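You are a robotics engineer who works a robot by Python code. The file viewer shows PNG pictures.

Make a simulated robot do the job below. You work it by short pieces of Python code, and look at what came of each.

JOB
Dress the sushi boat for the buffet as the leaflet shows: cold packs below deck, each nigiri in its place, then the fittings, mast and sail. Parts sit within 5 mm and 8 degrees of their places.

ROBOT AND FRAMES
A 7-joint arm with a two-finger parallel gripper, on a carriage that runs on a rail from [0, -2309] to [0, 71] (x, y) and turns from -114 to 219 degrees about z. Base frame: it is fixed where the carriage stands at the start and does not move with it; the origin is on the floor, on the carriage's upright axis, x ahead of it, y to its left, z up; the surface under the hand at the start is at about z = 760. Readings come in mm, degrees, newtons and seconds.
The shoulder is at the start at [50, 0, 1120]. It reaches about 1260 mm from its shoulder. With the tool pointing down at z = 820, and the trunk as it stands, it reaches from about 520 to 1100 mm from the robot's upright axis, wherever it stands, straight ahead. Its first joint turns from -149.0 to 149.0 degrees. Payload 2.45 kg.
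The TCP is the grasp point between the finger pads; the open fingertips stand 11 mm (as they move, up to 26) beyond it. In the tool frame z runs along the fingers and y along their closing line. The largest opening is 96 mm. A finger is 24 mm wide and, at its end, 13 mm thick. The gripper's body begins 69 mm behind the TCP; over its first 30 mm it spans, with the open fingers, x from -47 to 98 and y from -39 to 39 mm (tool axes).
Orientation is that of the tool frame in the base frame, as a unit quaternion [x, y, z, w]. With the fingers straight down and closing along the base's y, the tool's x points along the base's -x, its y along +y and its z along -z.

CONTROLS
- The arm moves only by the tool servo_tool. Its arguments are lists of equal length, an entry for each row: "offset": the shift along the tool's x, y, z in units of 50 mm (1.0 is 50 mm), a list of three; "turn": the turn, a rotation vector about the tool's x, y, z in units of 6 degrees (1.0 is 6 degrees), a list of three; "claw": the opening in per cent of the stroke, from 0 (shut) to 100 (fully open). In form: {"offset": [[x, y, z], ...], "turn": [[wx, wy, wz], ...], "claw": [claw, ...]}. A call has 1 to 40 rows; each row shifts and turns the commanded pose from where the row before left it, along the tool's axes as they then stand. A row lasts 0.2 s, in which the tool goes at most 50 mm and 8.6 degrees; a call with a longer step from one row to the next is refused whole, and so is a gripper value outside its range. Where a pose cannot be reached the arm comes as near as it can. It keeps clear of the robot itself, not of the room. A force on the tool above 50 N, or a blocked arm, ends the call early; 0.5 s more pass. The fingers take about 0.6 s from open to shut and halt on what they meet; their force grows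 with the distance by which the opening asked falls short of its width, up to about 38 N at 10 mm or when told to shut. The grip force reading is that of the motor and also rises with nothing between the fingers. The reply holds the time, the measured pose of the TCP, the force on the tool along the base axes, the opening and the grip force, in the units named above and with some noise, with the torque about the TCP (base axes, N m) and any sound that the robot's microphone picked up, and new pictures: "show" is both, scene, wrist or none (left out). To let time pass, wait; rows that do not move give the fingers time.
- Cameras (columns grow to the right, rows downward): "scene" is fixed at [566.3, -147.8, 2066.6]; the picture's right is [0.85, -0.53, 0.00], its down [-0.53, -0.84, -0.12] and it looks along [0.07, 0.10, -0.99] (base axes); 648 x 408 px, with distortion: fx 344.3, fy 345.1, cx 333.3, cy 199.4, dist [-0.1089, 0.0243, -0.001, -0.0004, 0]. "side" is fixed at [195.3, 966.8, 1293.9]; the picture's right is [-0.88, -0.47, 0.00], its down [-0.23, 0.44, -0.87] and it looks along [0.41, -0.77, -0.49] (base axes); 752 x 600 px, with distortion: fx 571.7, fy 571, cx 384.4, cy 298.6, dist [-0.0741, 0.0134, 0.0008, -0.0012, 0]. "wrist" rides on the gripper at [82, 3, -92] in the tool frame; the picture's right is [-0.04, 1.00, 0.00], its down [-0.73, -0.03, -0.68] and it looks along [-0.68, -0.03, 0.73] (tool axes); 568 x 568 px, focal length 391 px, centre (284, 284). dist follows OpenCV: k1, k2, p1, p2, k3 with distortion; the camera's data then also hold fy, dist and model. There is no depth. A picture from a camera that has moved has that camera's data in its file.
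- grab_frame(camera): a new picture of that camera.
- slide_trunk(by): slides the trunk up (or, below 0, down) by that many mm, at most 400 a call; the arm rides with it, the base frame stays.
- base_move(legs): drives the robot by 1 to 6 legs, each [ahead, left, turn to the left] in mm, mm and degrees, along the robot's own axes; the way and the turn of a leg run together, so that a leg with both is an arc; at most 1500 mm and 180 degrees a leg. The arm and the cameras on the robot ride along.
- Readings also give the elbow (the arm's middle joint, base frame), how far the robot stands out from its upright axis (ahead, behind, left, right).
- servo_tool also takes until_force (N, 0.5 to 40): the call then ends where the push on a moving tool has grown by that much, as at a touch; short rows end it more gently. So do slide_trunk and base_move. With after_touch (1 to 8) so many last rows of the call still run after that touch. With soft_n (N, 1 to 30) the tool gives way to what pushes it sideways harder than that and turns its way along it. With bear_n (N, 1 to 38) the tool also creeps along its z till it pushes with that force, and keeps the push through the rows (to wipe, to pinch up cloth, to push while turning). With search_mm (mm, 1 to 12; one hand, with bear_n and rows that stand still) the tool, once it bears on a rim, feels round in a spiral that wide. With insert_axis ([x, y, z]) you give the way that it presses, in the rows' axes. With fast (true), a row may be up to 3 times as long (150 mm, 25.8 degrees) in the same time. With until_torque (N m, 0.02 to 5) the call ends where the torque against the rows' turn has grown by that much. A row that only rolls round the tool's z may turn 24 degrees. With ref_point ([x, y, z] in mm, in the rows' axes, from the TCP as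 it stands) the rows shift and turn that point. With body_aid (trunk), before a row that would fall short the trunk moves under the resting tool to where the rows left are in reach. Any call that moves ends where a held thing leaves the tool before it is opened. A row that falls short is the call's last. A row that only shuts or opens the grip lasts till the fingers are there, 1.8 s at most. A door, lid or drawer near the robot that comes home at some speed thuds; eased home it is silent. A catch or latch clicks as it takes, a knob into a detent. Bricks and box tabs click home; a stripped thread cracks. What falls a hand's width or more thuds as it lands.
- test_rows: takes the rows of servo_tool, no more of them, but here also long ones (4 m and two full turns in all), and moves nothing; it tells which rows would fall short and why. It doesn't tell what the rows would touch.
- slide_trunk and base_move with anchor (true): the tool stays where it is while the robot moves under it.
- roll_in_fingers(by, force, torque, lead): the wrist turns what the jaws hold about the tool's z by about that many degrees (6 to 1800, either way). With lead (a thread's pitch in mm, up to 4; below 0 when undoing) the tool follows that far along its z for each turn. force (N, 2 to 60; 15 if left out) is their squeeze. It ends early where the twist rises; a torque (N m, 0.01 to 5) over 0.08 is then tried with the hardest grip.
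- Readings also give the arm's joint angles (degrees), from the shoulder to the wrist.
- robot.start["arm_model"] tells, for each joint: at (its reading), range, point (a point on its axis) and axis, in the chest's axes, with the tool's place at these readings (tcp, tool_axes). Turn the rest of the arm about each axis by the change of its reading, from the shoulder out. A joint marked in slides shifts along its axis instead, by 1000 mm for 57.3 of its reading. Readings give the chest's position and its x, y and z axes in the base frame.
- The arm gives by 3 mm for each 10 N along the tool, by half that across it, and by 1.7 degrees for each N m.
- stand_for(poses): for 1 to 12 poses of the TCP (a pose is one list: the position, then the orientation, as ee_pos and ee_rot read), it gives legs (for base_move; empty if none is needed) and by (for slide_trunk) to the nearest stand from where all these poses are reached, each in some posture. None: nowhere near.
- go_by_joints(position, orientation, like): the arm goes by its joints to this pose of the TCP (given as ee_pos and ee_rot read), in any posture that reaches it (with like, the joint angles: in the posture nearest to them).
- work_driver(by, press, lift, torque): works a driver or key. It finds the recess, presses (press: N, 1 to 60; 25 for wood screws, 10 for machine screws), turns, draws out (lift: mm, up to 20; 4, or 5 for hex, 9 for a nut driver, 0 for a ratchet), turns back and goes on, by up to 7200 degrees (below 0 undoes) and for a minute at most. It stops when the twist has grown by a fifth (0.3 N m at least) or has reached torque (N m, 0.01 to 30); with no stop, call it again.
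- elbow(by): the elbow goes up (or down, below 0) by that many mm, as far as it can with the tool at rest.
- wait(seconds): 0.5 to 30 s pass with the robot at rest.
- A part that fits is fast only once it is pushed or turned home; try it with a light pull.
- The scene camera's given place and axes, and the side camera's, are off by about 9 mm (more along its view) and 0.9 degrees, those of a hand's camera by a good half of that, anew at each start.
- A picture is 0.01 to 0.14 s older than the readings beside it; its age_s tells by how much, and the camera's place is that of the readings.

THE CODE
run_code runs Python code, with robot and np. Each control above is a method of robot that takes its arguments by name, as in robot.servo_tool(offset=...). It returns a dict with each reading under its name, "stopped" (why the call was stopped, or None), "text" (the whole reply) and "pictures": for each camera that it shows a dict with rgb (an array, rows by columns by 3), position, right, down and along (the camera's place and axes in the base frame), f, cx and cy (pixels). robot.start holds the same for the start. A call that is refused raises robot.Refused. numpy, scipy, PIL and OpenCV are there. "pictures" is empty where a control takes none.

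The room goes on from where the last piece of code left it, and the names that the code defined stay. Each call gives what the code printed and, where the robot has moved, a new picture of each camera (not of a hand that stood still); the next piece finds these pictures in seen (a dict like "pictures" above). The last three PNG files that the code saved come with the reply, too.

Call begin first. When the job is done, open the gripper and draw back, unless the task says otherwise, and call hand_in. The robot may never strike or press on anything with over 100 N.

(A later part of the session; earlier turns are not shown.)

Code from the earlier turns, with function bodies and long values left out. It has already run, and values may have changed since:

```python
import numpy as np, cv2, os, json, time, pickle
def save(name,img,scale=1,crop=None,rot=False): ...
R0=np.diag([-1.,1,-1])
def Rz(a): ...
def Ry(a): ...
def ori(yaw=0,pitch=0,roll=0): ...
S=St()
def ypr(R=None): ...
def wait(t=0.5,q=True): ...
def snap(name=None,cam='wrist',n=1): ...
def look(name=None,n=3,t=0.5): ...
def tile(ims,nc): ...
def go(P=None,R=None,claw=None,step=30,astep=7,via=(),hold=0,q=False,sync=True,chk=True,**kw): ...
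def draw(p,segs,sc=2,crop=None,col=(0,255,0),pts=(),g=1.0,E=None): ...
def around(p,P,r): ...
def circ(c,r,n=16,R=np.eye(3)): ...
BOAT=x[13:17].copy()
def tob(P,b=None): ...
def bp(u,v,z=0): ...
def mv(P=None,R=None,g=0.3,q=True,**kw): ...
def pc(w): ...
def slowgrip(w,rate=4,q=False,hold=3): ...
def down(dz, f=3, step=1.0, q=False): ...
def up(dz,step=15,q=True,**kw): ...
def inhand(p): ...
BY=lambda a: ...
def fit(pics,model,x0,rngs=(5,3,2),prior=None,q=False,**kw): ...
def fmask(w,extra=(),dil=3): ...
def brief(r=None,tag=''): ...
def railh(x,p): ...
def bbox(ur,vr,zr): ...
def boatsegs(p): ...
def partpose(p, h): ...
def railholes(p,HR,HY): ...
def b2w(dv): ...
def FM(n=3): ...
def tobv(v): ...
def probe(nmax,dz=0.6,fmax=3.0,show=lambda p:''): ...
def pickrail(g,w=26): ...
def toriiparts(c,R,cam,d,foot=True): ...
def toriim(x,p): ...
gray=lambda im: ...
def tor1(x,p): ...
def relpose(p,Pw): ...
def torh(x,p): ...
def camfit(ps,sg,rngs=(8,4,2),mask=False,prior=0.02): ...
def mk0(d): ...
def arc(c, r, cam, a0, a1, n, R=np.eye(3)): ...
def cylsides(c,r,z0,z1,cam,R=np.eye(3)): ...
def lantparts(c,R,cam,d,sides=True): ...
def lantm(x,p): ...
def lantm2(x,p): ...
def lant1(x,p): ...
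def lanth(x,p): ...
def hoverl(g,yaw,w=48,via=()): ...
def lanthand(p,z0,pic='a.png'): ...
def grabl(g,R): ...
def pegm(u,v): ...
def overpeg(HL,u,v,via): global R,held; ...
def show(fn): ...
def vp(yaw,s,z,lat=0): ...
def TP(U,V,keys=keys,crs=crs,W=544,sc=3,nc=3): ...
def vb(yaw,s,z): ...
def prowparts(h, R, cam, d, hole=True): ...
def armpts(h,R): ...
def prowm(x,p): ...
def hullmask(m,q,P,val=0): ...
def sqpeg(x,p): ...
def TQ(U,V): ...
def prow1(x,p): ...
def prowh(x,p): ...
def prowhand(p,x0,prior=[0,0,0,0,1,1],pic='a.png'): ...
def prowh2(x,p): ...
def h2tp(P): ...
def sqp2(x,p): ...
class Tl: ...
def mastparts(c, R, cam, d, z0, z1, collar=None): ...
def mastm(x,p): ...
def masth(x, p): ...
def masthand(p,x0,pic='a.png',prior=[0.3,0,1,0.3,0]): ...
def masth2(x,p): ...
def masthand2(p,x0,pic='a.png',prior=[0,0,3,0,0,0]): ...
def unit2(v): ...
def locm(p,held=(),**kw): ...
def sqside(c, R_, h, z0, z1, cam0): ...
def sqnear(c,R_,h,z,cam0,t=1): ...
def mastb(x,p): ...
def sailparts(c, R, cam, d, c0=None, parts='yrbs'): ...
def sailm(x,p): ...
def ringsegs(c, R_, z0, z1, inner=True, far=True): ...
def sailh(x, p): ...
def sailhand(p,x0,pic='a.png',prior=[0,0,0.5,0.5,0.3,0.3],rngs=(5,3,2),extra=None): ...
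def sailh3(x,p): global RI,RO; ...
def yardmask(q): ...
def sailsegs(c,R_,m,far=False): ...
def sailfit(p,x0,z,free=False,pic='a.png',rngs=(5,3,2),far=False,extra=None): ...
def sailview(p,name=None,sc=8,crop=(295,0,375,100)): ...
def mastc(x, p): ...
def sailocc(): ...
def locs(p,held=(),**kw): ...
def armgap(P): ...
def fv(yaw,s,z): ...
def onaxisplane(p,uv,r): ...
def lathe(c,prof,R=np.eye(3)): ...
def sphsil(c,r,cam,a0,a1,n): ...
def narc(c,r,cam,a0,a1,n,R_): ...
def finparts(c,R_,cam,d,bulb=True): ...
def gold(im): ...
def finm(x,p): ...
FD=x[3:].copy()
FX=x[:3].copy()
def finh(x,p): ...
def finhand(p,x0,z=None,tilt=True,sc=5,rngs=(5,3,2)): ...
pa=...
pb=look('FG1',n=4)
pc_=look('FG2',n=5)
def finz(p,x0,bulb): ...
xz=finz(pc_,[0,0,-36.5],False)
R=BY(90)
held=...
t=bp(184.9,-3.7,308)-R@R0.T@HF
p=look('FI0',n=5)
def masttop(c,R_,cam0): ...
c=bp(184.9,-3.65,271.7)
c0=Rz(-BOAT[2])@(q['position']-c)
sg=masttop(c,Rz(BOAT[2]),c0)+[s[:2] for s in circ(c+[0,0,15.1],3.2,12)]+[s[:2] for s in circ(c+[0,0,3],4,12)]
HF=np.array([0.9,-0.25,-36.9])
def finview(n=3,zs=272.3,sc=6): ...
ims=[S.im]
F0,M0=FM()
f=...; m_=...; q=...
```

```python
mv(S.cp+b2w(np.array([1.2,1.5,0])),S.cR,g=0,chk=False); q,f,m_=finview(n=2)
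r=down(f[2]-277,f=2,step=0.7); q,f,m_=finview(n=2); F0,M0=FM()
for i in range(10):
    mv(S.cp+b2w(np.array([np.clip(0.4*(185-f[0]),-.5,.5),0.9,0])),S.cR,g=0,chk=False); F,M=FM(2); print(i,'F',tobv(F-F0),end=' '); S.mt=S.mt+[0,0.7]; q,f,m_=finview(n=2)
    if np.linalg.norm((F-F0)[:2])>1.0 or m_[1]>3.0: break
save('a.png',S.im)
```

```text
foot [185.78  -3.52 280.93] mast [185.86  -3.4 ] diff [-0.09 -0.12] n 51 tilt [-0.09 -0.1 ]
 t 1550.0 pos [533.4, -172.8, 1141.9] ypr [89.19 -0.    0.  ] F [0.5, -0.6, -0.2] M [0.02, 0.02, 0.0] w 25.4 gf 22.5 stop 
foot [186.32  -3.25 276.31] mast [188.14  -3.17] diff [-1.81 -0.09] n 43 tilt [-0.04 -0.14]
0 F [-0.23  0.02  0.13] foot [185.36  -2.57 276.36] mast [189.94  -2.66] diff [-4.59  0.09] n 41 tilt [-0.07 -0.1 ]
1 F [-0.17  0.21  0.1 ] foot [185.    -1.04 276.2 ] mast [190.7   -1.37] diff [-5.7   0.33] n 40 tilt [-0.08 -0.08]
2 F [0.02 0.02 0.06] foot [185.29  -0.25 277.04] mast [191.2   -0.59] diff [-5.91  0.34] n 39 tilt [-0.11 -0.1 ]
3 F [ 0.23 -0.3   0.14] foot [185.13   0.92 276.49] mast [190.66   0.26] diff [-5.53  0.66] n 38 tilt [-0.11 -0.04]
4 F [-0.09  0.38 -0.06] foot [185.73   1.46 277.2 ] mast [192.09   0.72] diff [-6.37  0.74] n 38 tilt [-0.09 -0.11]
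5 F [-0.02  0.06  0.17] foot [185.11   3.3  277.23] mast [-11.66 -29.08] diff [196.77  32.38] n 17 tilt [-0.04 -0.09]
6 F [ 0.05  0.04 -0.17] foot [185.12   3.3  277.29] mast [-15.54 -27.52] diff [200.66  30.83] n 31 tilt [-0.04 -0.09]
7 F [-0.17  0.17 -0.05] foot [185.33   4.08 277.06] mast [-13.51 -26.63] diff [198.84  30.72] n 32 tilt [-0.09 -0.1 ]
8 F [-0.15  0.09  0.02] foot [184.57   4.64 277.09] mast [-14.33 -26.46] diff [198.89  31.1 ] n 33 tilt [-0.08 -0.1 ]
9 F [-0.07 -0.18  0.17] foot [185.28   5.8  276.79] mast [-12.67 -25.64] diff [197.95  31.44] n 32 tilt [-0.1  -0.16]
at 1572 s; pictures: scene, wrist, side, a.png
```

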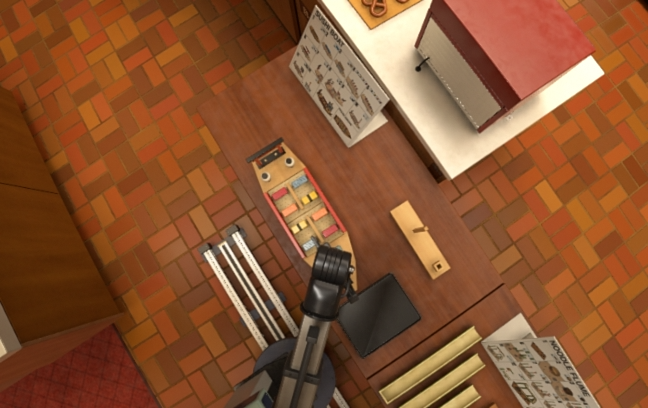

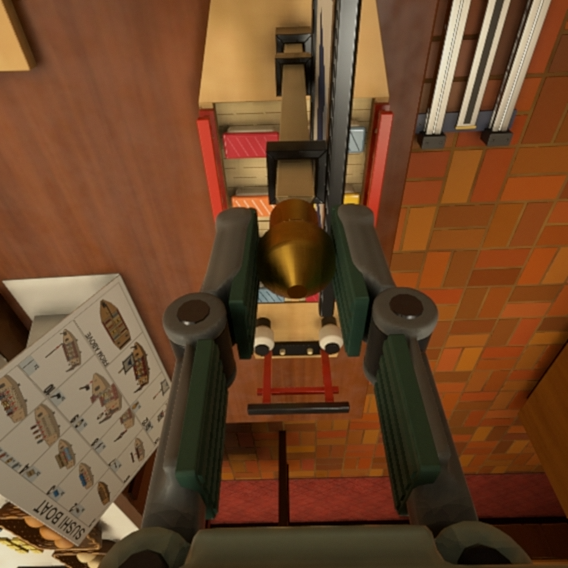

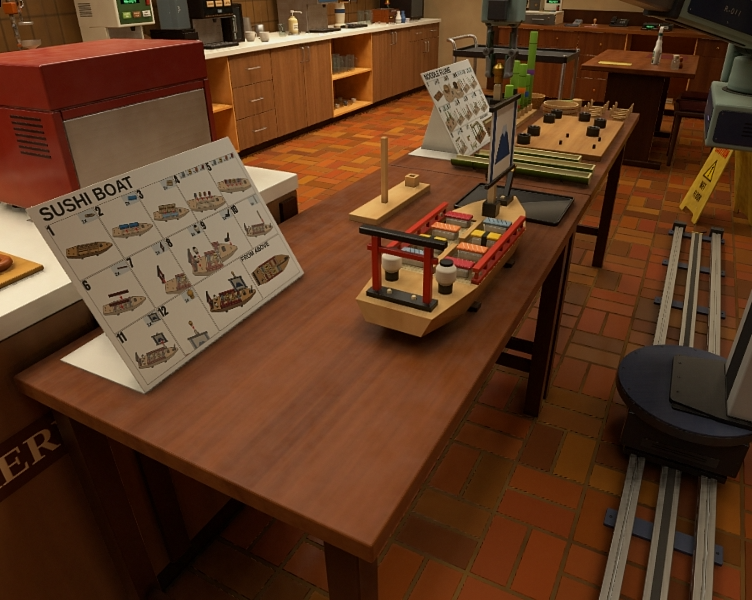

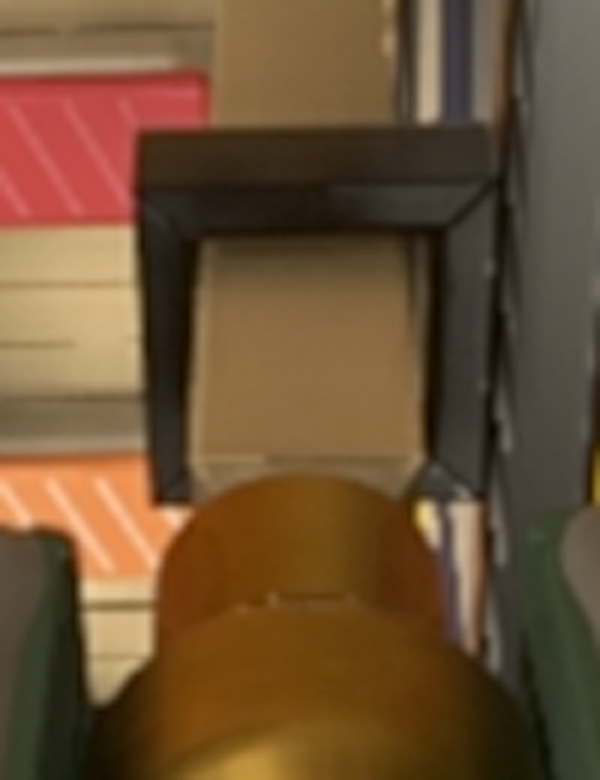

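```python
def fpos(n=2):
    q=locs(look(n=n),held); f=partpose(q,HF); print('foot',f); return q,f
for tv in (3.0,1.2,0.6):
    mv(S.cp+b2w(np.array([0.7*(185-f[0]),tv-f[1],0])),S.cR,g=0,chk=False,step=1); q,f=fpos()
r=down(6,f=2,step=0.5); q,f=fpos(3); F,M=FM(); print(tobv(F-F0))
save('a.png',draw(q,[],7,(234,120,354,310),g=0.8))
```

```text
foot [184.77   3.35 276.87]
foot [185.     1.13 276.73]
foot [185.25   0.81 276.81]
 t 1577.6 pos [538.0, -171.4, 1141.3] ypr [89.35 -0.16  0.16] F [0.1, 0.2, 1.0] M [0.05, 0.07, -0.04] w 25.4 gf 21.9 stop stopped in row 7: the force on the tool changed by as much as was aske
    > heard: snap
foot [184.88   0.72 275.25]
[ 0.09 -0.13  0.59]
at 1580 s; pictures: scene, wrist, side, a.png
```

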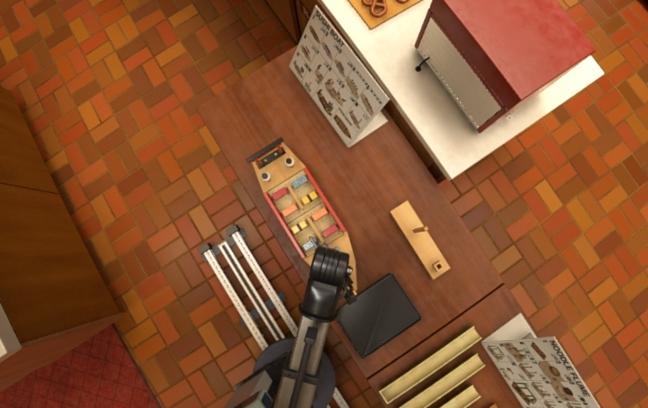

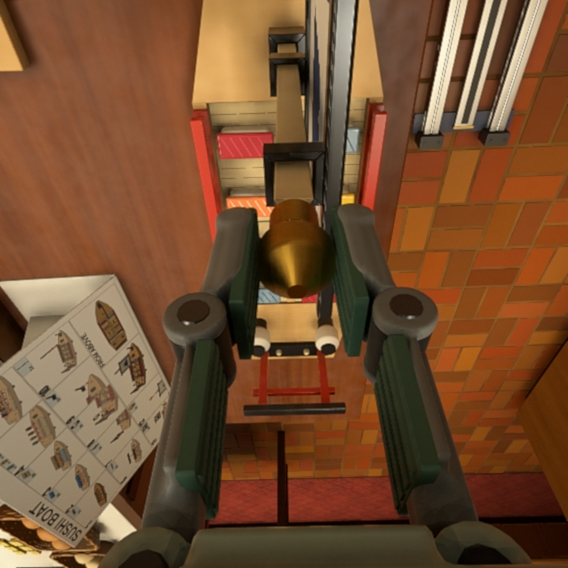

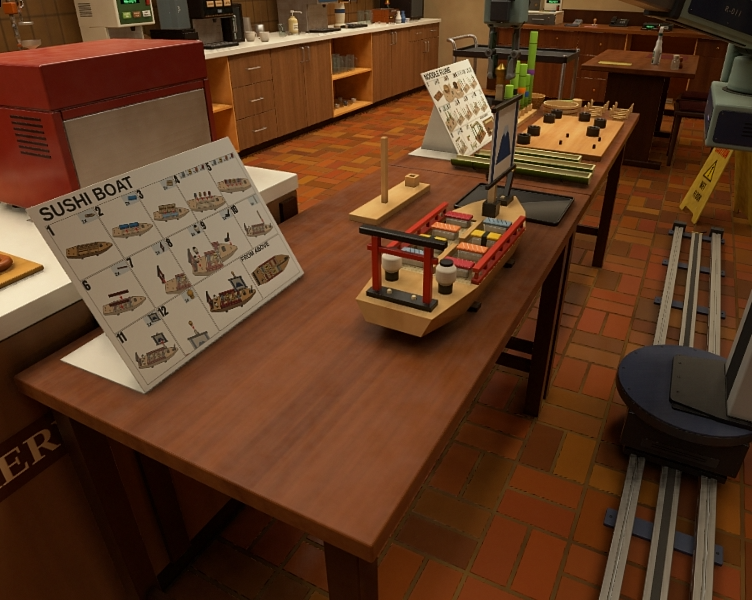

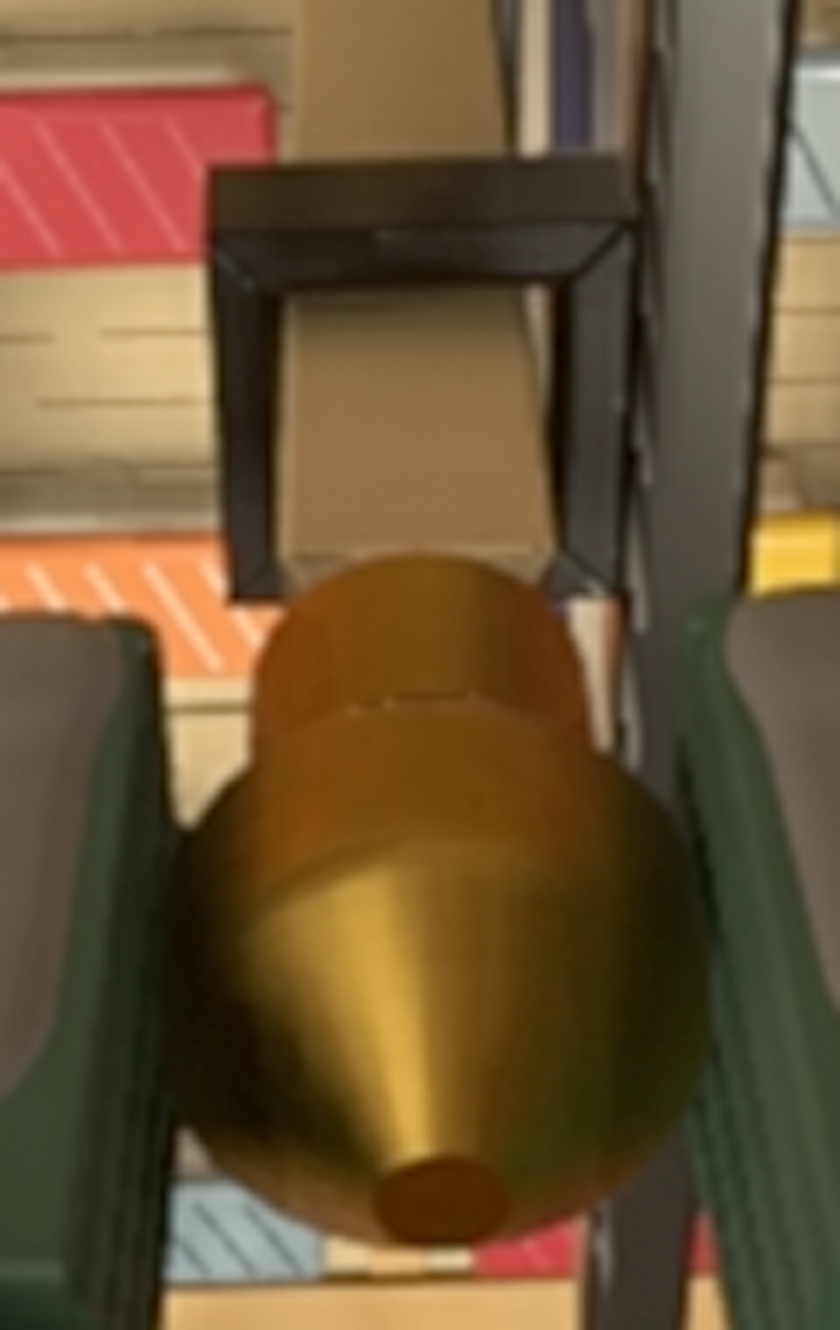

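```python
print(r['text'])
pA=look('FS0',n=4); sA=snap(cam='side',n=6); F0,M0=FM()
r=go(S.cp+[0,0,3],S.cR,sync=False,step=0.5,until_force=2,chk=False); F,M=FM(); print(tobv(F-F0),M-M0)
q,f=fpos(4); sB=snap(cam='side',n=6)
save('a.png',tile([draw(pA,[],4,(234,0,354,310),g=0.8),draw(q,[],4,(234,0,354,310),g=0.8)],2))
save('b.png',tile([draw(sA,[],6,(470,50,540,230),g=0.8),draw(sB,[],6,(470,50,540,230),g=0.8)],2))
```

```text
time: 1577.6
ee_pos: [538.0, -171.4, 1141.3]
ee_rot: [-0.703, 0.711, 0.0, -0.002]
force: [0.1, 0.2, 1.0]
moment: [0.05, 0.07, -0.04]
grip_width: 25.4
gripper_force: 21.9
joint angles: [-40.8, 103.4, 6.2, 6.2, 0.0, -103.5, -47.3]
elbow: [465.7, -235.5, 1336.1]
joints allow a turn about the tool's z of: [220.0, -120.0]
trunk travel left (down, up): [-706.0, 4.0]
robot x, y, heading: [4.1, -610.2, 1.4]
stands out: [600.0, 267.0, 896.0, 1909.0]
chest position: [0.4, -612.3, 1200.7]
chest axes: [[0.9998, 0.0218, 0.0001], [-0.0218, 0.9998, 0.0], [-0.0001, 0.0, 1.0]]
heard: snap
stopped in row 7: the force on the tool changed by as much as was asked; the commanded pose now lies on the row's line, as far along as the tool got
 t 1583.3 pos [536.6, -171.7, 1144.9] ypr [89.35 -0.08  0.08] F [0.1, -0.1, -1.1] M [0.03, 0.02, -0.02] w 25.4 gf 22.0 stop 
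[ 0.03 -0.02 -1.07] [ 0.01 -0.08 -0.02]
foot [185.61   0.85 278.4 ]
at 1585 s; pictures: scene, wrist, side, a.png, b.png
```

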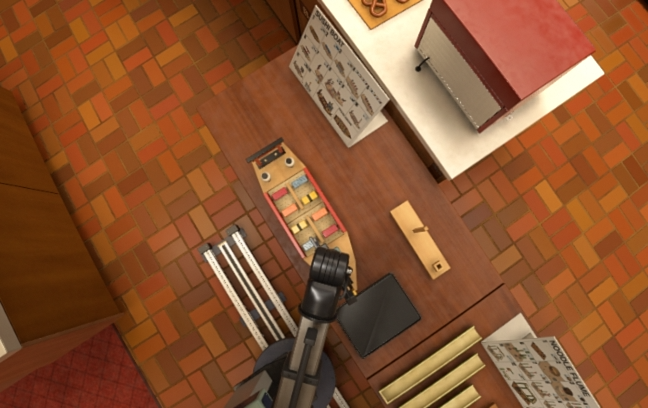

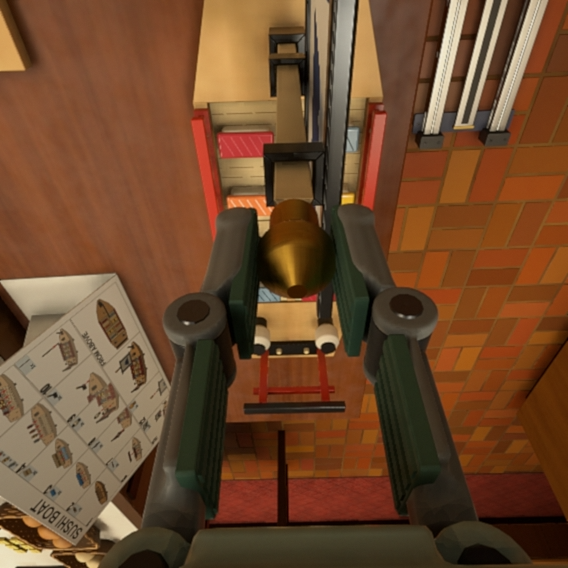

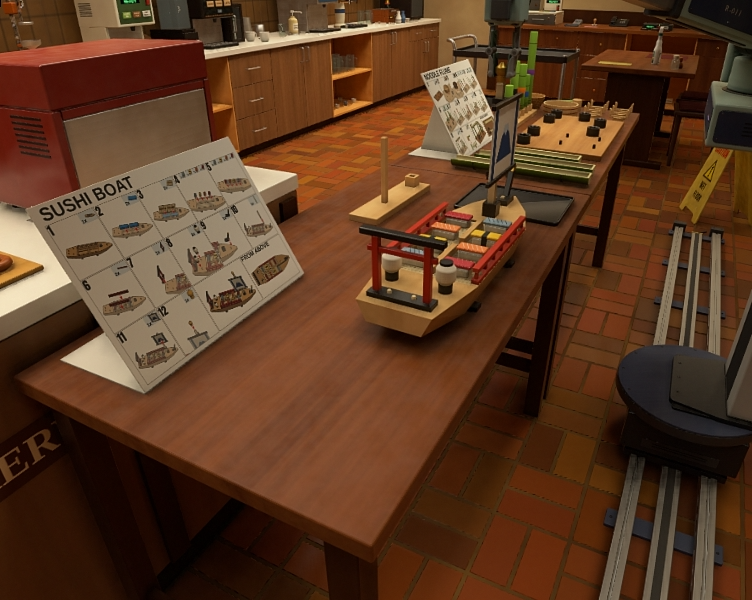

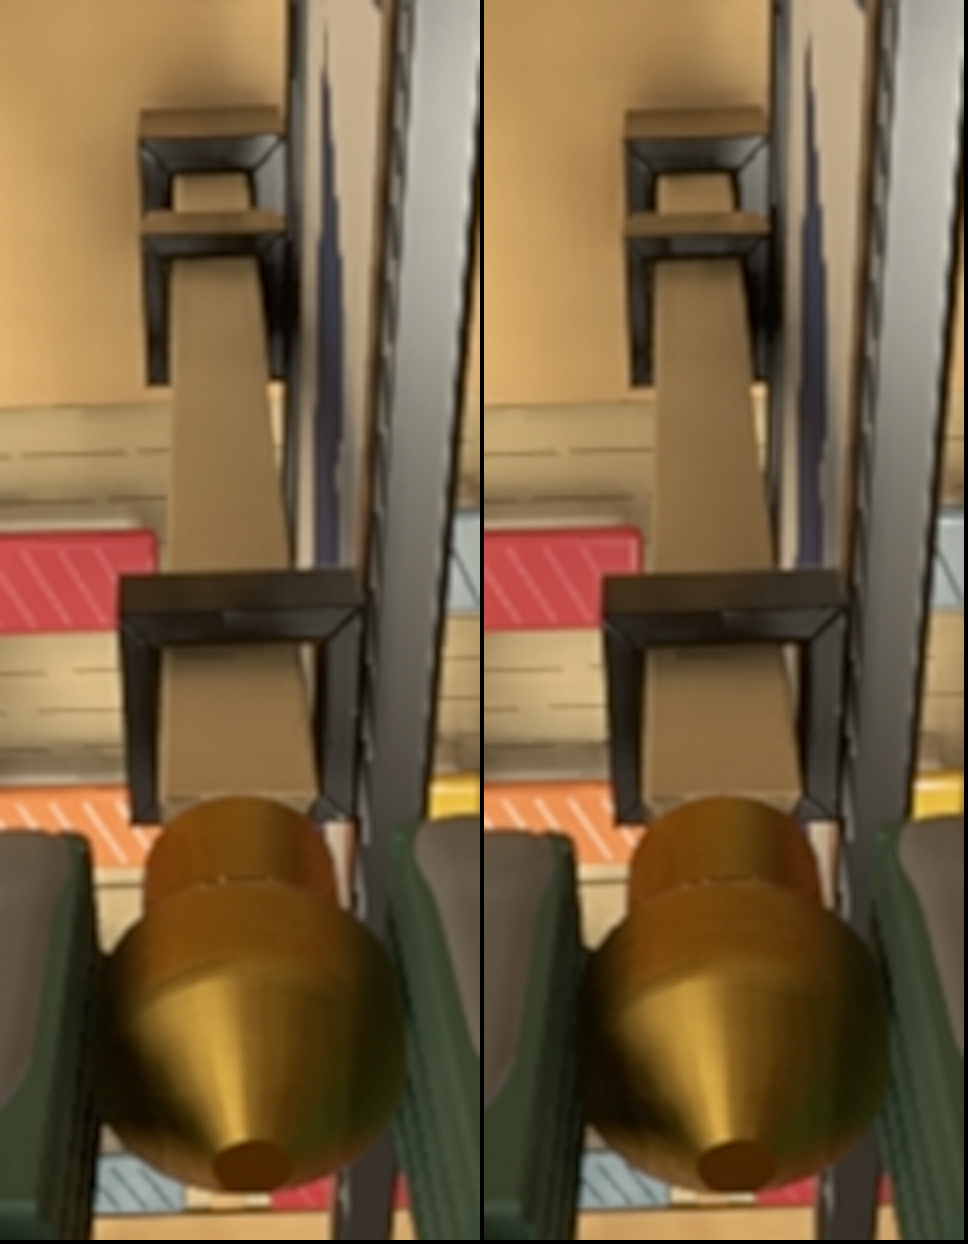

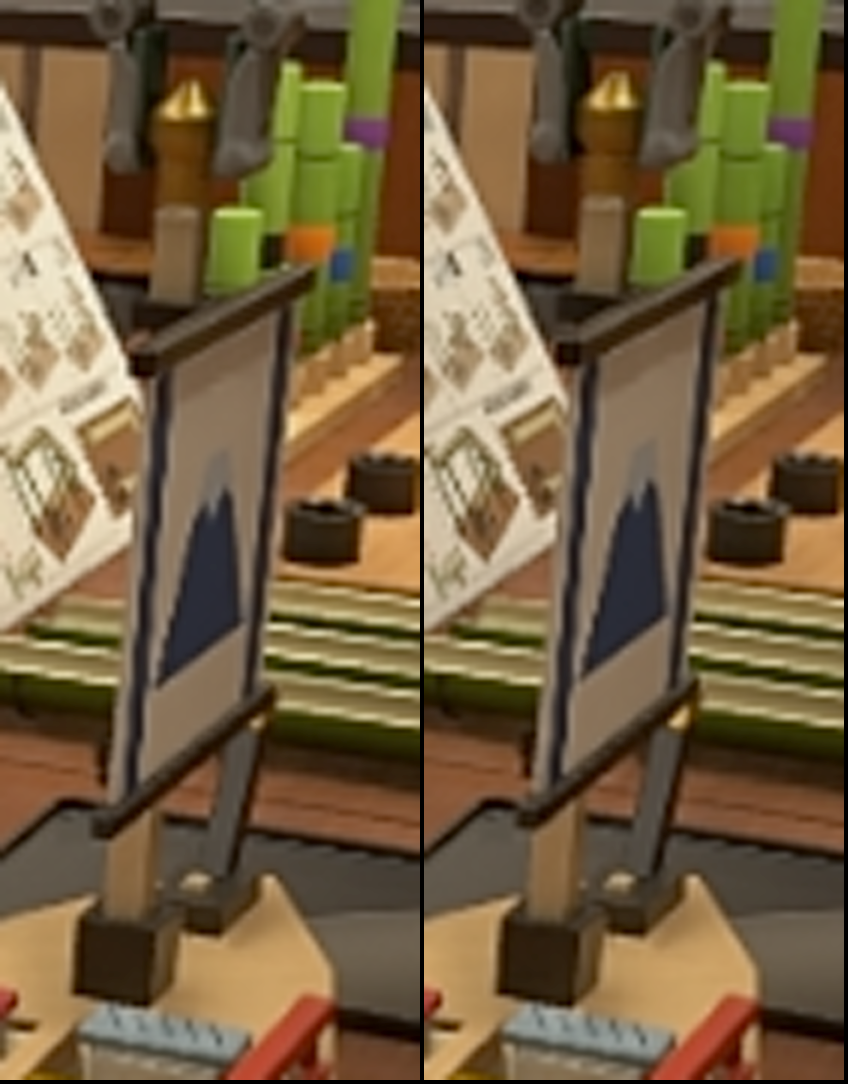

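```python
mv(S.cp+b2w(np.array([-0.4,-1.4,0])),S.cR,g=0,chk=False); q,f=fpos(); F0,M0=FM()
r=down(6,f=2.5,step=0.5); q,f=fpos(); 
for i in range(5):
    r=mv(S.cp+[0,0,-0.6],S.cR,g=0,chk=False); F,M=FM(2); print(i,tobv(F-F0),M-M0,[l for l in (r['text']+S.last['text']).split('\n') if 'heard' in l],end=' '); q,f=fpos()
    if (F-F0)[2]>6.5: break
while (F-F0)[2]>2.0:
    mv(S.cp+[0,0,0.5],S.cR,g=0,chk=False); F,M=FM(2); print(tobv(F-F0))
q,f=fpos(); print(q['d'])
```

```text
foot [184.42  -1.15 278.  ]
 t 1590.4 pos [535.7, -172.0, 1141.0] ypr [89.35  0.   -0.16] F [0.2, 0.5, 0.2] M [-0.01, -0.06, -0.02] w 25.4 gf 22.1 stop stopped in row 10: the force on the tool changed by as much as was ask
foot [185.55  -1.08 275.26]
0 [-0.07  0.24  3.21] [ 0.   -0.05 -0.01] [] foot [185.64  -1.14 275.2 ]
1 [0.32 0.11 3.36] [-0.    0.01  0.03] [] foot [185.07  -0.67 275.21]
2 [ 0.03 -0.09  5.54] [-0.    0.    0.01] [] foot [185.25  -0.9  275.21]
3 [ 0.03 -0.04  8.15] [ 0.01 -0.01 -0.01] [] foot [185.39  -1.04 275.16]
[-0.04  0.02  8.02]
[0.34 0.05 5.77]
[0.22 0.46 3.21]
[-0.11  0.09  3.51]
[0.11 0.04 0.96]
foot [184.71  -0.92 275.18]
[ 0.03 -0.54  0.26 -0.13 -0.08 -0.03]
at 1606 s; pictures: scene, wrist, side
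```

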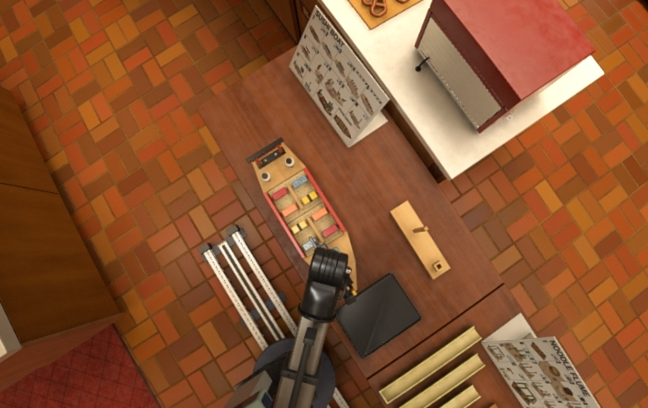

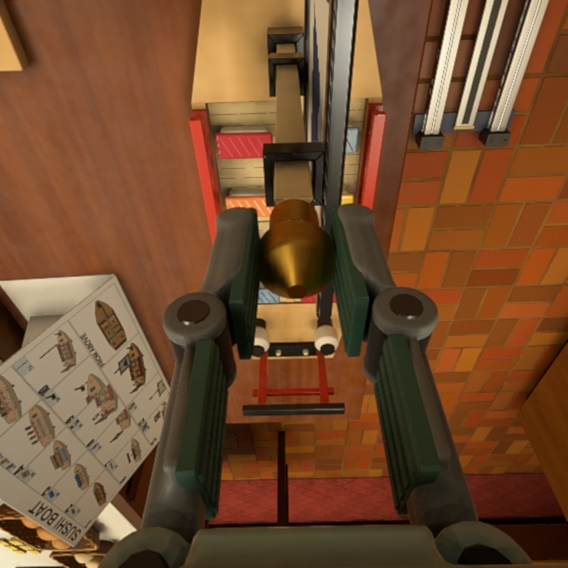

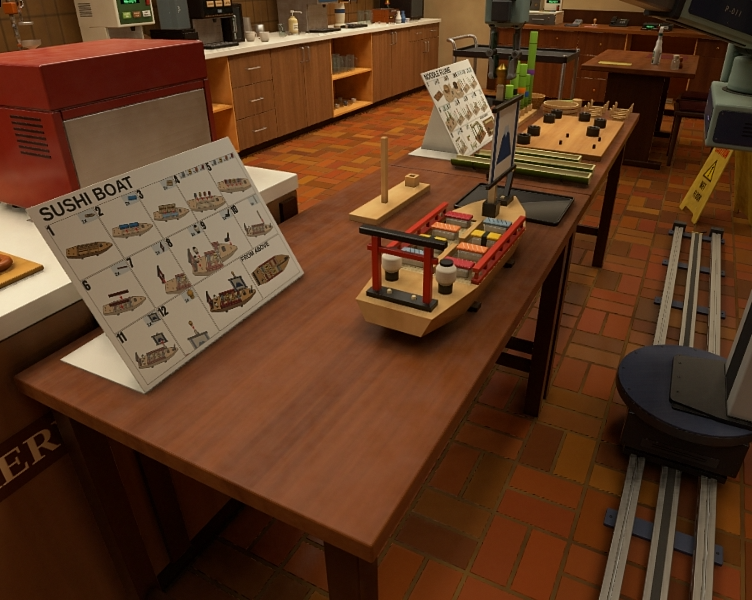

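```python
slowgrip(25,rate=3,hold=1,q=True); slowgrip(34,rate=0.8,q=True); slowgrip(48,rate=2); held=(); wait(2)
up(30,step=4); up(30,step=8,claw=100)
def finb(x,p): return finparts(bp(x[0],x[1],x[2]),np.eye(3),p['position'],FD,bulb=True)
def finmeas(p,x0,rngs=(8,4,2)):
    S.occ.append(bbox([170,200],[-18,14],[272,316]))
    try: q=locs(p)
    finally: S.occ.pop()
    return q
a=finmeas(look('FE0',n=5),None); mv(bp(185,-8,372),BY(0)); b=finmeas(look('FE1',n=5),None); mv(bp(178,3,372),BY(-90)); c_=finmeas(look('FE2',n=5),None)
Ls=[a,b,c_]; x=fit(Ls,finb,[185,-2,275],rngs=(6,3,2),minG=2,ds=1,trim=0.15)
save('a.png',tile([draw(k,finb(x,k),4,around(k,bp(185,-2,285),68),g=0.8,E=E) for k,E in zip(Ls,S.Es)],3))
for k in Ls: fit([k],lambda y,p:finb(np.r_[y,275],p),x[:2],rngs=(3,2),minG=2,ds=1,trim=0.15)
```

```text
t 1612.5 pos [535.5, -171.0, 1141.6] ypr [89.35 -0.16 -0.16] F [0.7, -0.4, 0.9] M [-0.02, 0.0, 0.0] w 47.4 gf 0.1 stop 
    > mean force: [0.02, -0.08, 0.03]
fit [184.26  -1.96 276.5 ] n [23, 16, 20] med 0.74 rms 0.96
fit [183.77  -1.92] n [28] med 0.79 rms 1.05
fit [183.71  -1.62] n [18] med 1.1 rms 1.17
fit [183.74  -1.1 ] n [16] med 0.61 rms 0.99
at 1626 s; pictures: scene, wrist, side, a.png
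```

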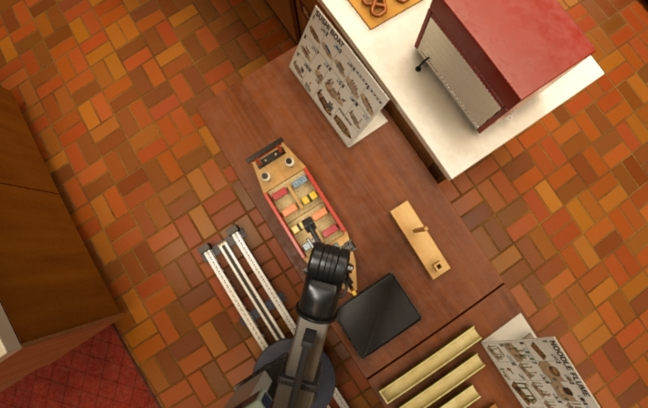

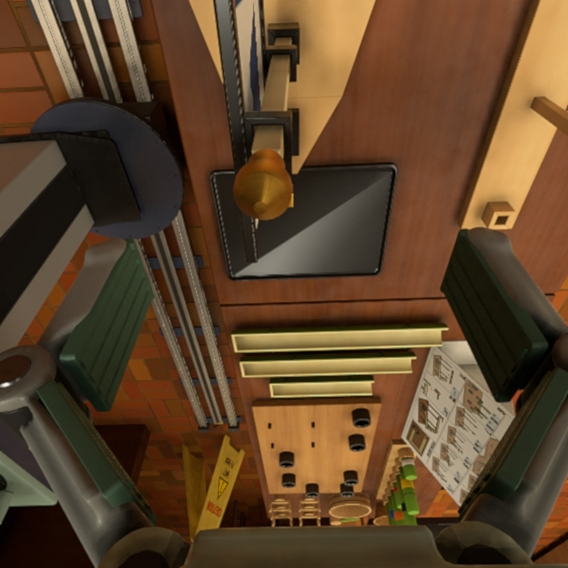

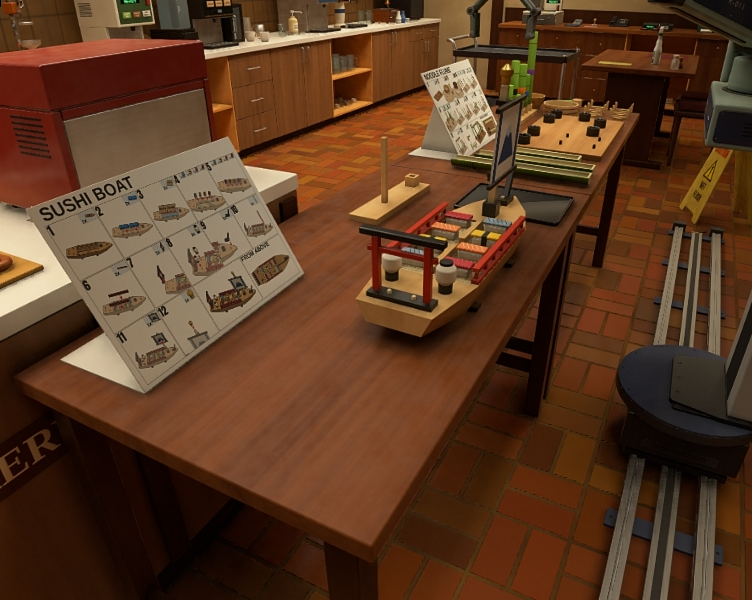

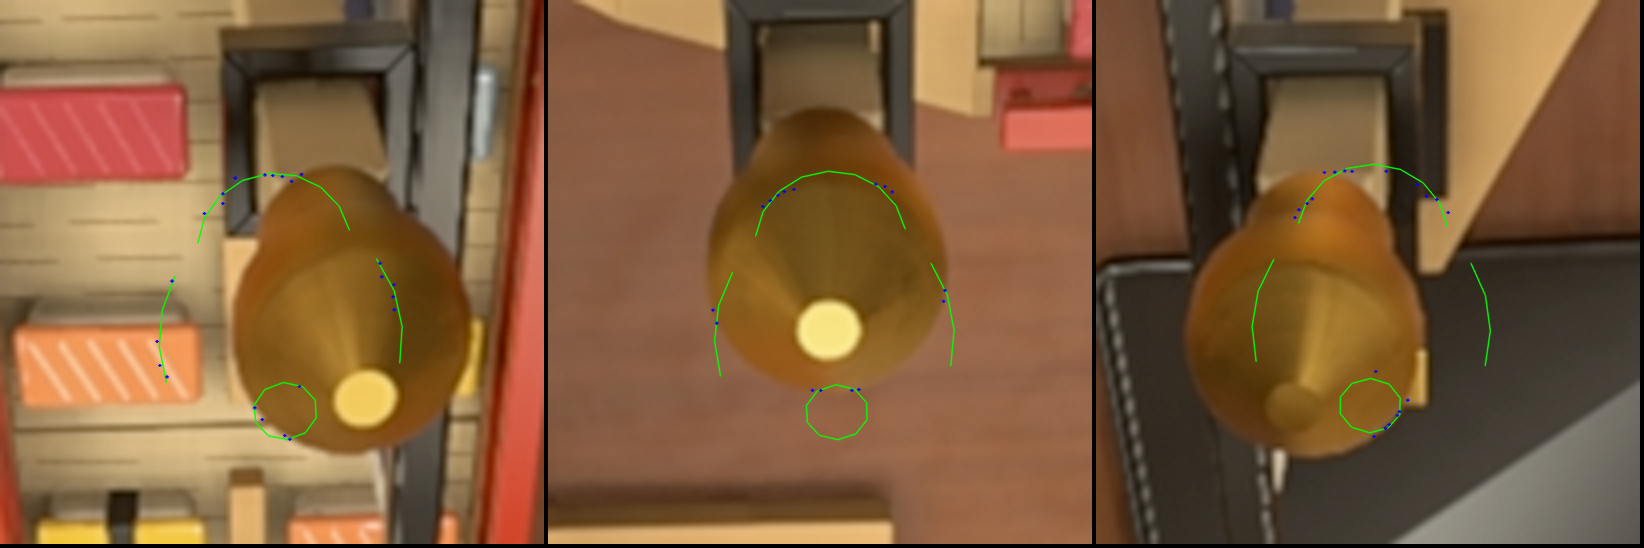

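```python
x=fit(Ls,finb,[185,-10,275],rngs=(6,3,2),minG=2,ds=1,trim=0.15)
save('a.png',tile([draw(k,finb(x,k),4,around(k,bp(185,-8,285),68),g=0.8,E=E) for k,E in zip(Ls,S.Es)],3))
for k in Ls: fit([k],lambda y,p:finb(np.r_[y,275],p),x[:2],rngs=(3,2),minG=2,ds=1,trim=0.15); print(k['d'],len(k['E']),k['med'])
save('b.png',tile([draw(k,boatsegs(k)[0],8,around(k,bp(185,0,40),45),g=0.8) for k in (Ls[0],Ls[2])],2))
```

```text
fit [184.91  -9.5  275.75] n [59, 50, 54] med 0.59 rms 0.86
fit [184.54  -9.74] n [59] med 0.55 rms 0.82
[ 0.14  0.25 -0.3  -0.69 -0.05  0.17] 206 0.11549328327566513
fit [184.95  -9.19] n [55] med 0.62 rms 1.08
[-0.08  0.84 -1.43  0.12  0.06 -0.71] 97 0.17808890879563222
fit [185.28  -9.42] n [55] med 0.63 rms 0.91
[ 0.67 -0.43 -0.7  -0.14 -0.25 -0.05] 90 0.029787709103870567
at 1626 s; pictures: a.png, b.png
```

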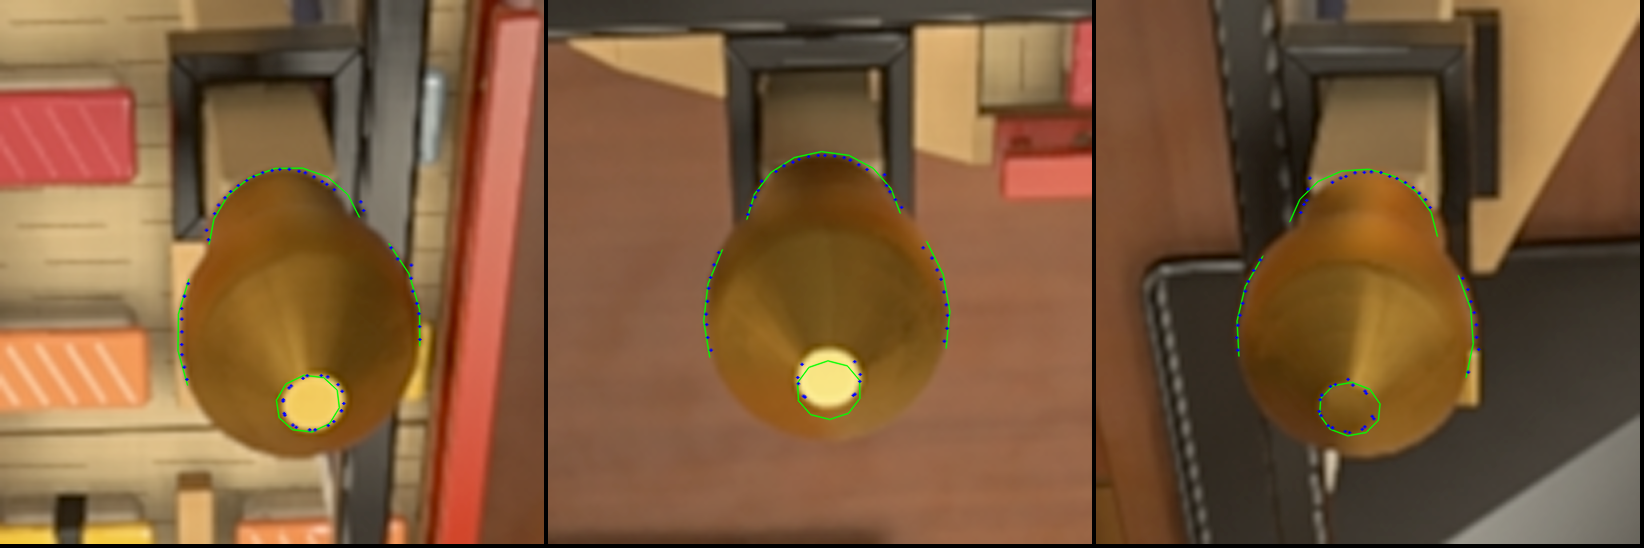

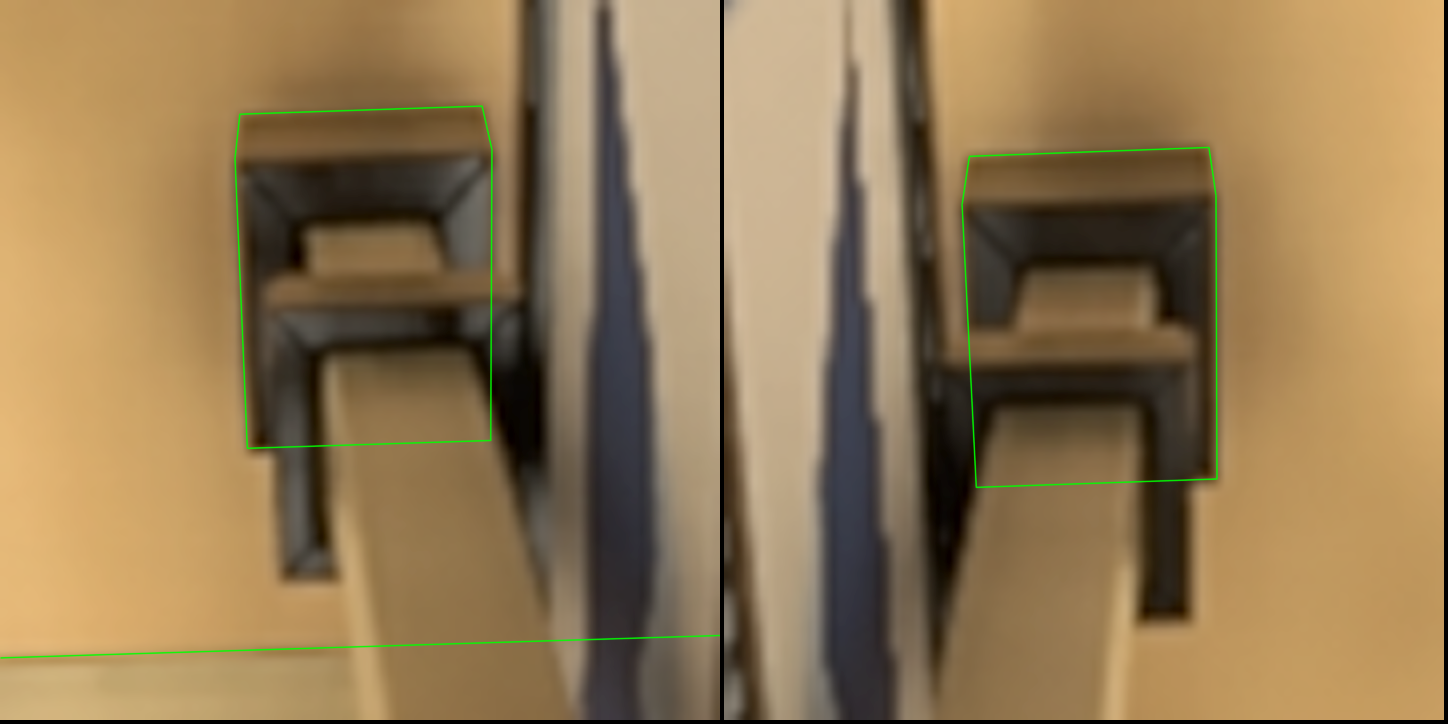

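```python
mv(bp(185,-9.5,372),BY(90),via=[(bp(185,-9.5,372),BY(0))],claw=pc(44))
mv(bp(185,-9.5,325),BY(90),step=8); down(S.cp[2]-bp(0,0,313)[2],f=2,step=2,q=True); slowgrip(36,rate=2,q=True)
def fsee(v0,n=2):
    p=look(n=n); q=finmeas(p,None); q['mask']=fmask(p['w'],dil=0)
    def mod(y,p): return finparts(bp(y[0],y[1],275.2),Ry(np.degrees(np.arctan(y[1]/285))),p['position'],FD,bulb=False)
    y=fit([q],mod,v0,rngs=(7,3,2),minG=2,ds=1,trim=0.15,q=True); S.im=draw(q,mod(y,q),3,(214,100,374,340),g=0.8,E=S.Es[0])
    t=tob(q['T']); print('tcp',t,'finial',y,len(S.Es[0])); return t,y
t,y=fsee([185,-9.2]); ims=[S.im]; F0,M0=FM(4)
for i in range(34):
    st=2.0 if t[1]<7 else 0.8
    mv(S.cp+b2w(np.array([np.clip(0.3*(185-t[0]),-.4,.4),st,0])),S.cR,g=0,chk=False,step=1); F,M=FM(2); dF=tobv(F-F0); print(i,'F',dF,end=' ')
    t,y=fsee([185,max(y[1],(t[1]+st-5)*0.925)])
    if dF[1]<-0.75 or y[1]>17.5: break
ims.append(S.im); save('a.png',tile(ims,2))
```

```text
tcp [184.06 -10.04 312.87] finial [184.02  -9.01] 41
0 F [-0.38  0.17  0.15] tcp [185.92  -7.11 312.64] finial [184.36  -8.91] 39
1 F [-0.25  0.01  0.36] tcp [185.32  -5.55 311.78] finial [184.05  -8.76] 41
2 F [-0.01  0.25  0.08] tcp [184.12  -3.73 312.39] finial [183.71  -8.24] 42
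3 F [0.   0.19 0.09] tcp [185.08  -2.07 312.26] finial [184.66  -6.72] 44
4 F [-0.16  0.32  0.29] tcp [184.45   0.39 312.26] finial [184.15  -4.38] 40
5 F [ 0.14 -0.15  0.15] tcp [184.97   2.87 312.02] finial [184.75  -2.09] 41
6 F [-0.46 -0.15 -0.23] tcp [184.58   4.65 313.08] finial [184.15  -0.42] 41
7 F [-0.22  0.11  0.07] tcp [184.96   6.62 312.99] finial [184.52   1.45] 41
8 F [-0.18  0.39  0.04] tcp [184.6    8.83 311.88] finial [184.25   3.47] 39
9 F [-0.42 -0.29  0.07] tcp [185.35   9.58 312.96] finial [184.66   4.21] 42
10 F [-0.17  0.03  0.12] tcp [185.18  11.04 312.82] finial [184.6    5.53] 40
11 F [-0.27 -0.07 -0.06] tcp [184.49  11.93 311.62] finial [184.71   6.45] 41
12 F [-0.08  0.01 -0.08] tcp [184.47  11.91 311.62] finial [184.68   6.41] 40
13 F [-0.08  0.09  0.13] tcp [184.88  13.36 312.44] finial [184.57   7.69] 40
14 F [-0.16  0.16  0.01] tcp [185.54  13.61 312.67] finial [185.01   7.97] 41
15 F [-0.26  0.18 -0.17] tcp [184.33  14.21 312.33] finial [184.14   8.51] 40
16 F [0.07 0.05 0.14] tcp [185.17  15.39 312.71] finial [184.69   9.56] 38
17 F [-0.25 -0.31  0.1 ] tcp [184.56  16.83 312.38] finial [184.36  10.83] 40
18 F [-0.13 -0.21  0.38] tcp [183.98  17.46 312.03] finial [184.12  11.46] 40
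19 F [-0.01 -0.54  0.  ] tcp [185.22  18.02 311.9 ] finial [185.38  11.96] 38
20 F [-0.36 -0.59  0.24] tcp [184.48  19.3  312.36] finial [184.43  13.06] 38
21 F [-0.35 -0.92  0.23] tcp [184.83  19.3  312.48] finial [184.67  13.08] 39
at 1687 s; pictures: scene, wrist, side, a.png
```

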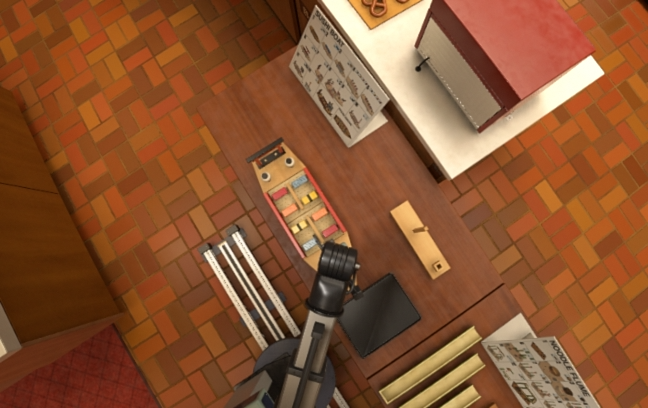

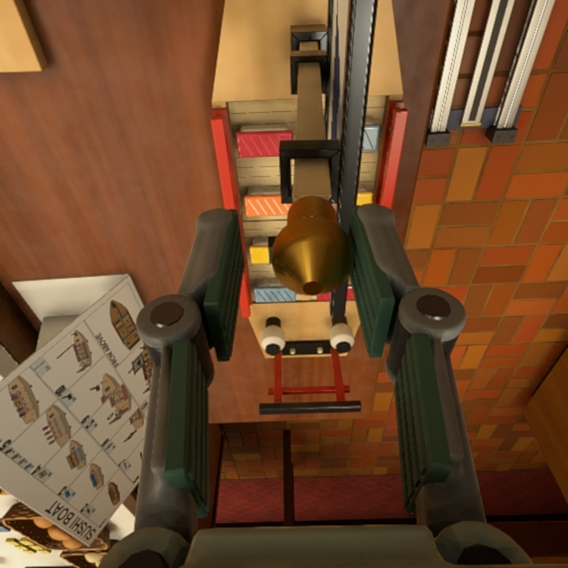

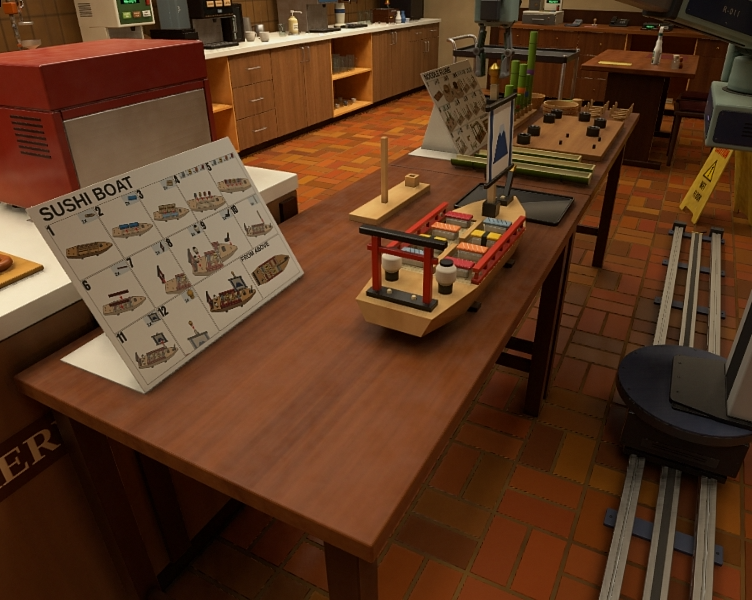

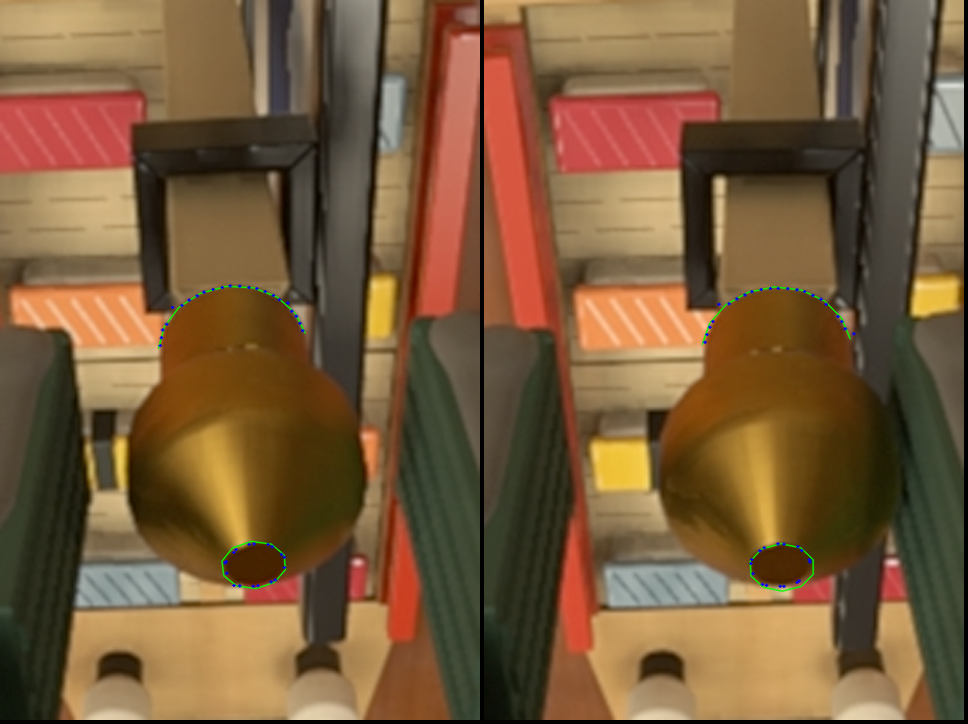

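```python
for i in range(16):
    st=2.0 if t[1]>9 else 1.0
    mv(S.cp+b2w(np.array([np.clip(0.3*(185-t[0]),-.4,.4),-st,0])),S.cR,g=0,chk=False,step=0.5)
    t,y=fsee([185,min(y[1],(t[1]-st-5)*0.925+0.5)] if t[1]>5 else y)
    if t[1]-5-y[1]/0.925<-3.0: break
wait(10); t,y=fsee(y,n=4); save('a.png',S.im)
```

```text
tcp [185.63  17.63 312.31] finial [185.51  11.59] 38
tcp [185.9   15.29 312.06] finial [184.94   9.43] 39
tcp [184.99  13.61 311.82] finial [183.8    7.94] 43
tcp [185.78  12.24 311.98] finial [184.57   6.7 ] 40
tcp [185.53   8.82 312.14] finial [184.11   3.45] 43
tcp [184.69   7.97 311.64] finial [183.65   2.7 ] 42
tcp [184.69   7.99 311.63] finial [183.68   2.71] 42
tcp [184.66   6.94 312.38] finial [183.24   1.62] 37
tcp [184.67   5.47 312.48] finial [183.35   0.28] 38
tcp [185.27   5.4  312.07] finial [184.27   0.2 ] 39
tcp [185.08   4.68 313.3 ] finial [184.39  -0.39] 41
tcp [185.5    3.1  313.05] finial [184.55  -0.93] 38
tcp [185.3    3.15 312.24] finial [184.28  -0.96] 38
tcp [185.21   0.59 312.33] finial [184.21  -1.14] 42
tcp [185.22   0.61 312.34] finial [184.2   -1.16] 41
at 1718 s; pictures: scene, wrist, side, a.png
```

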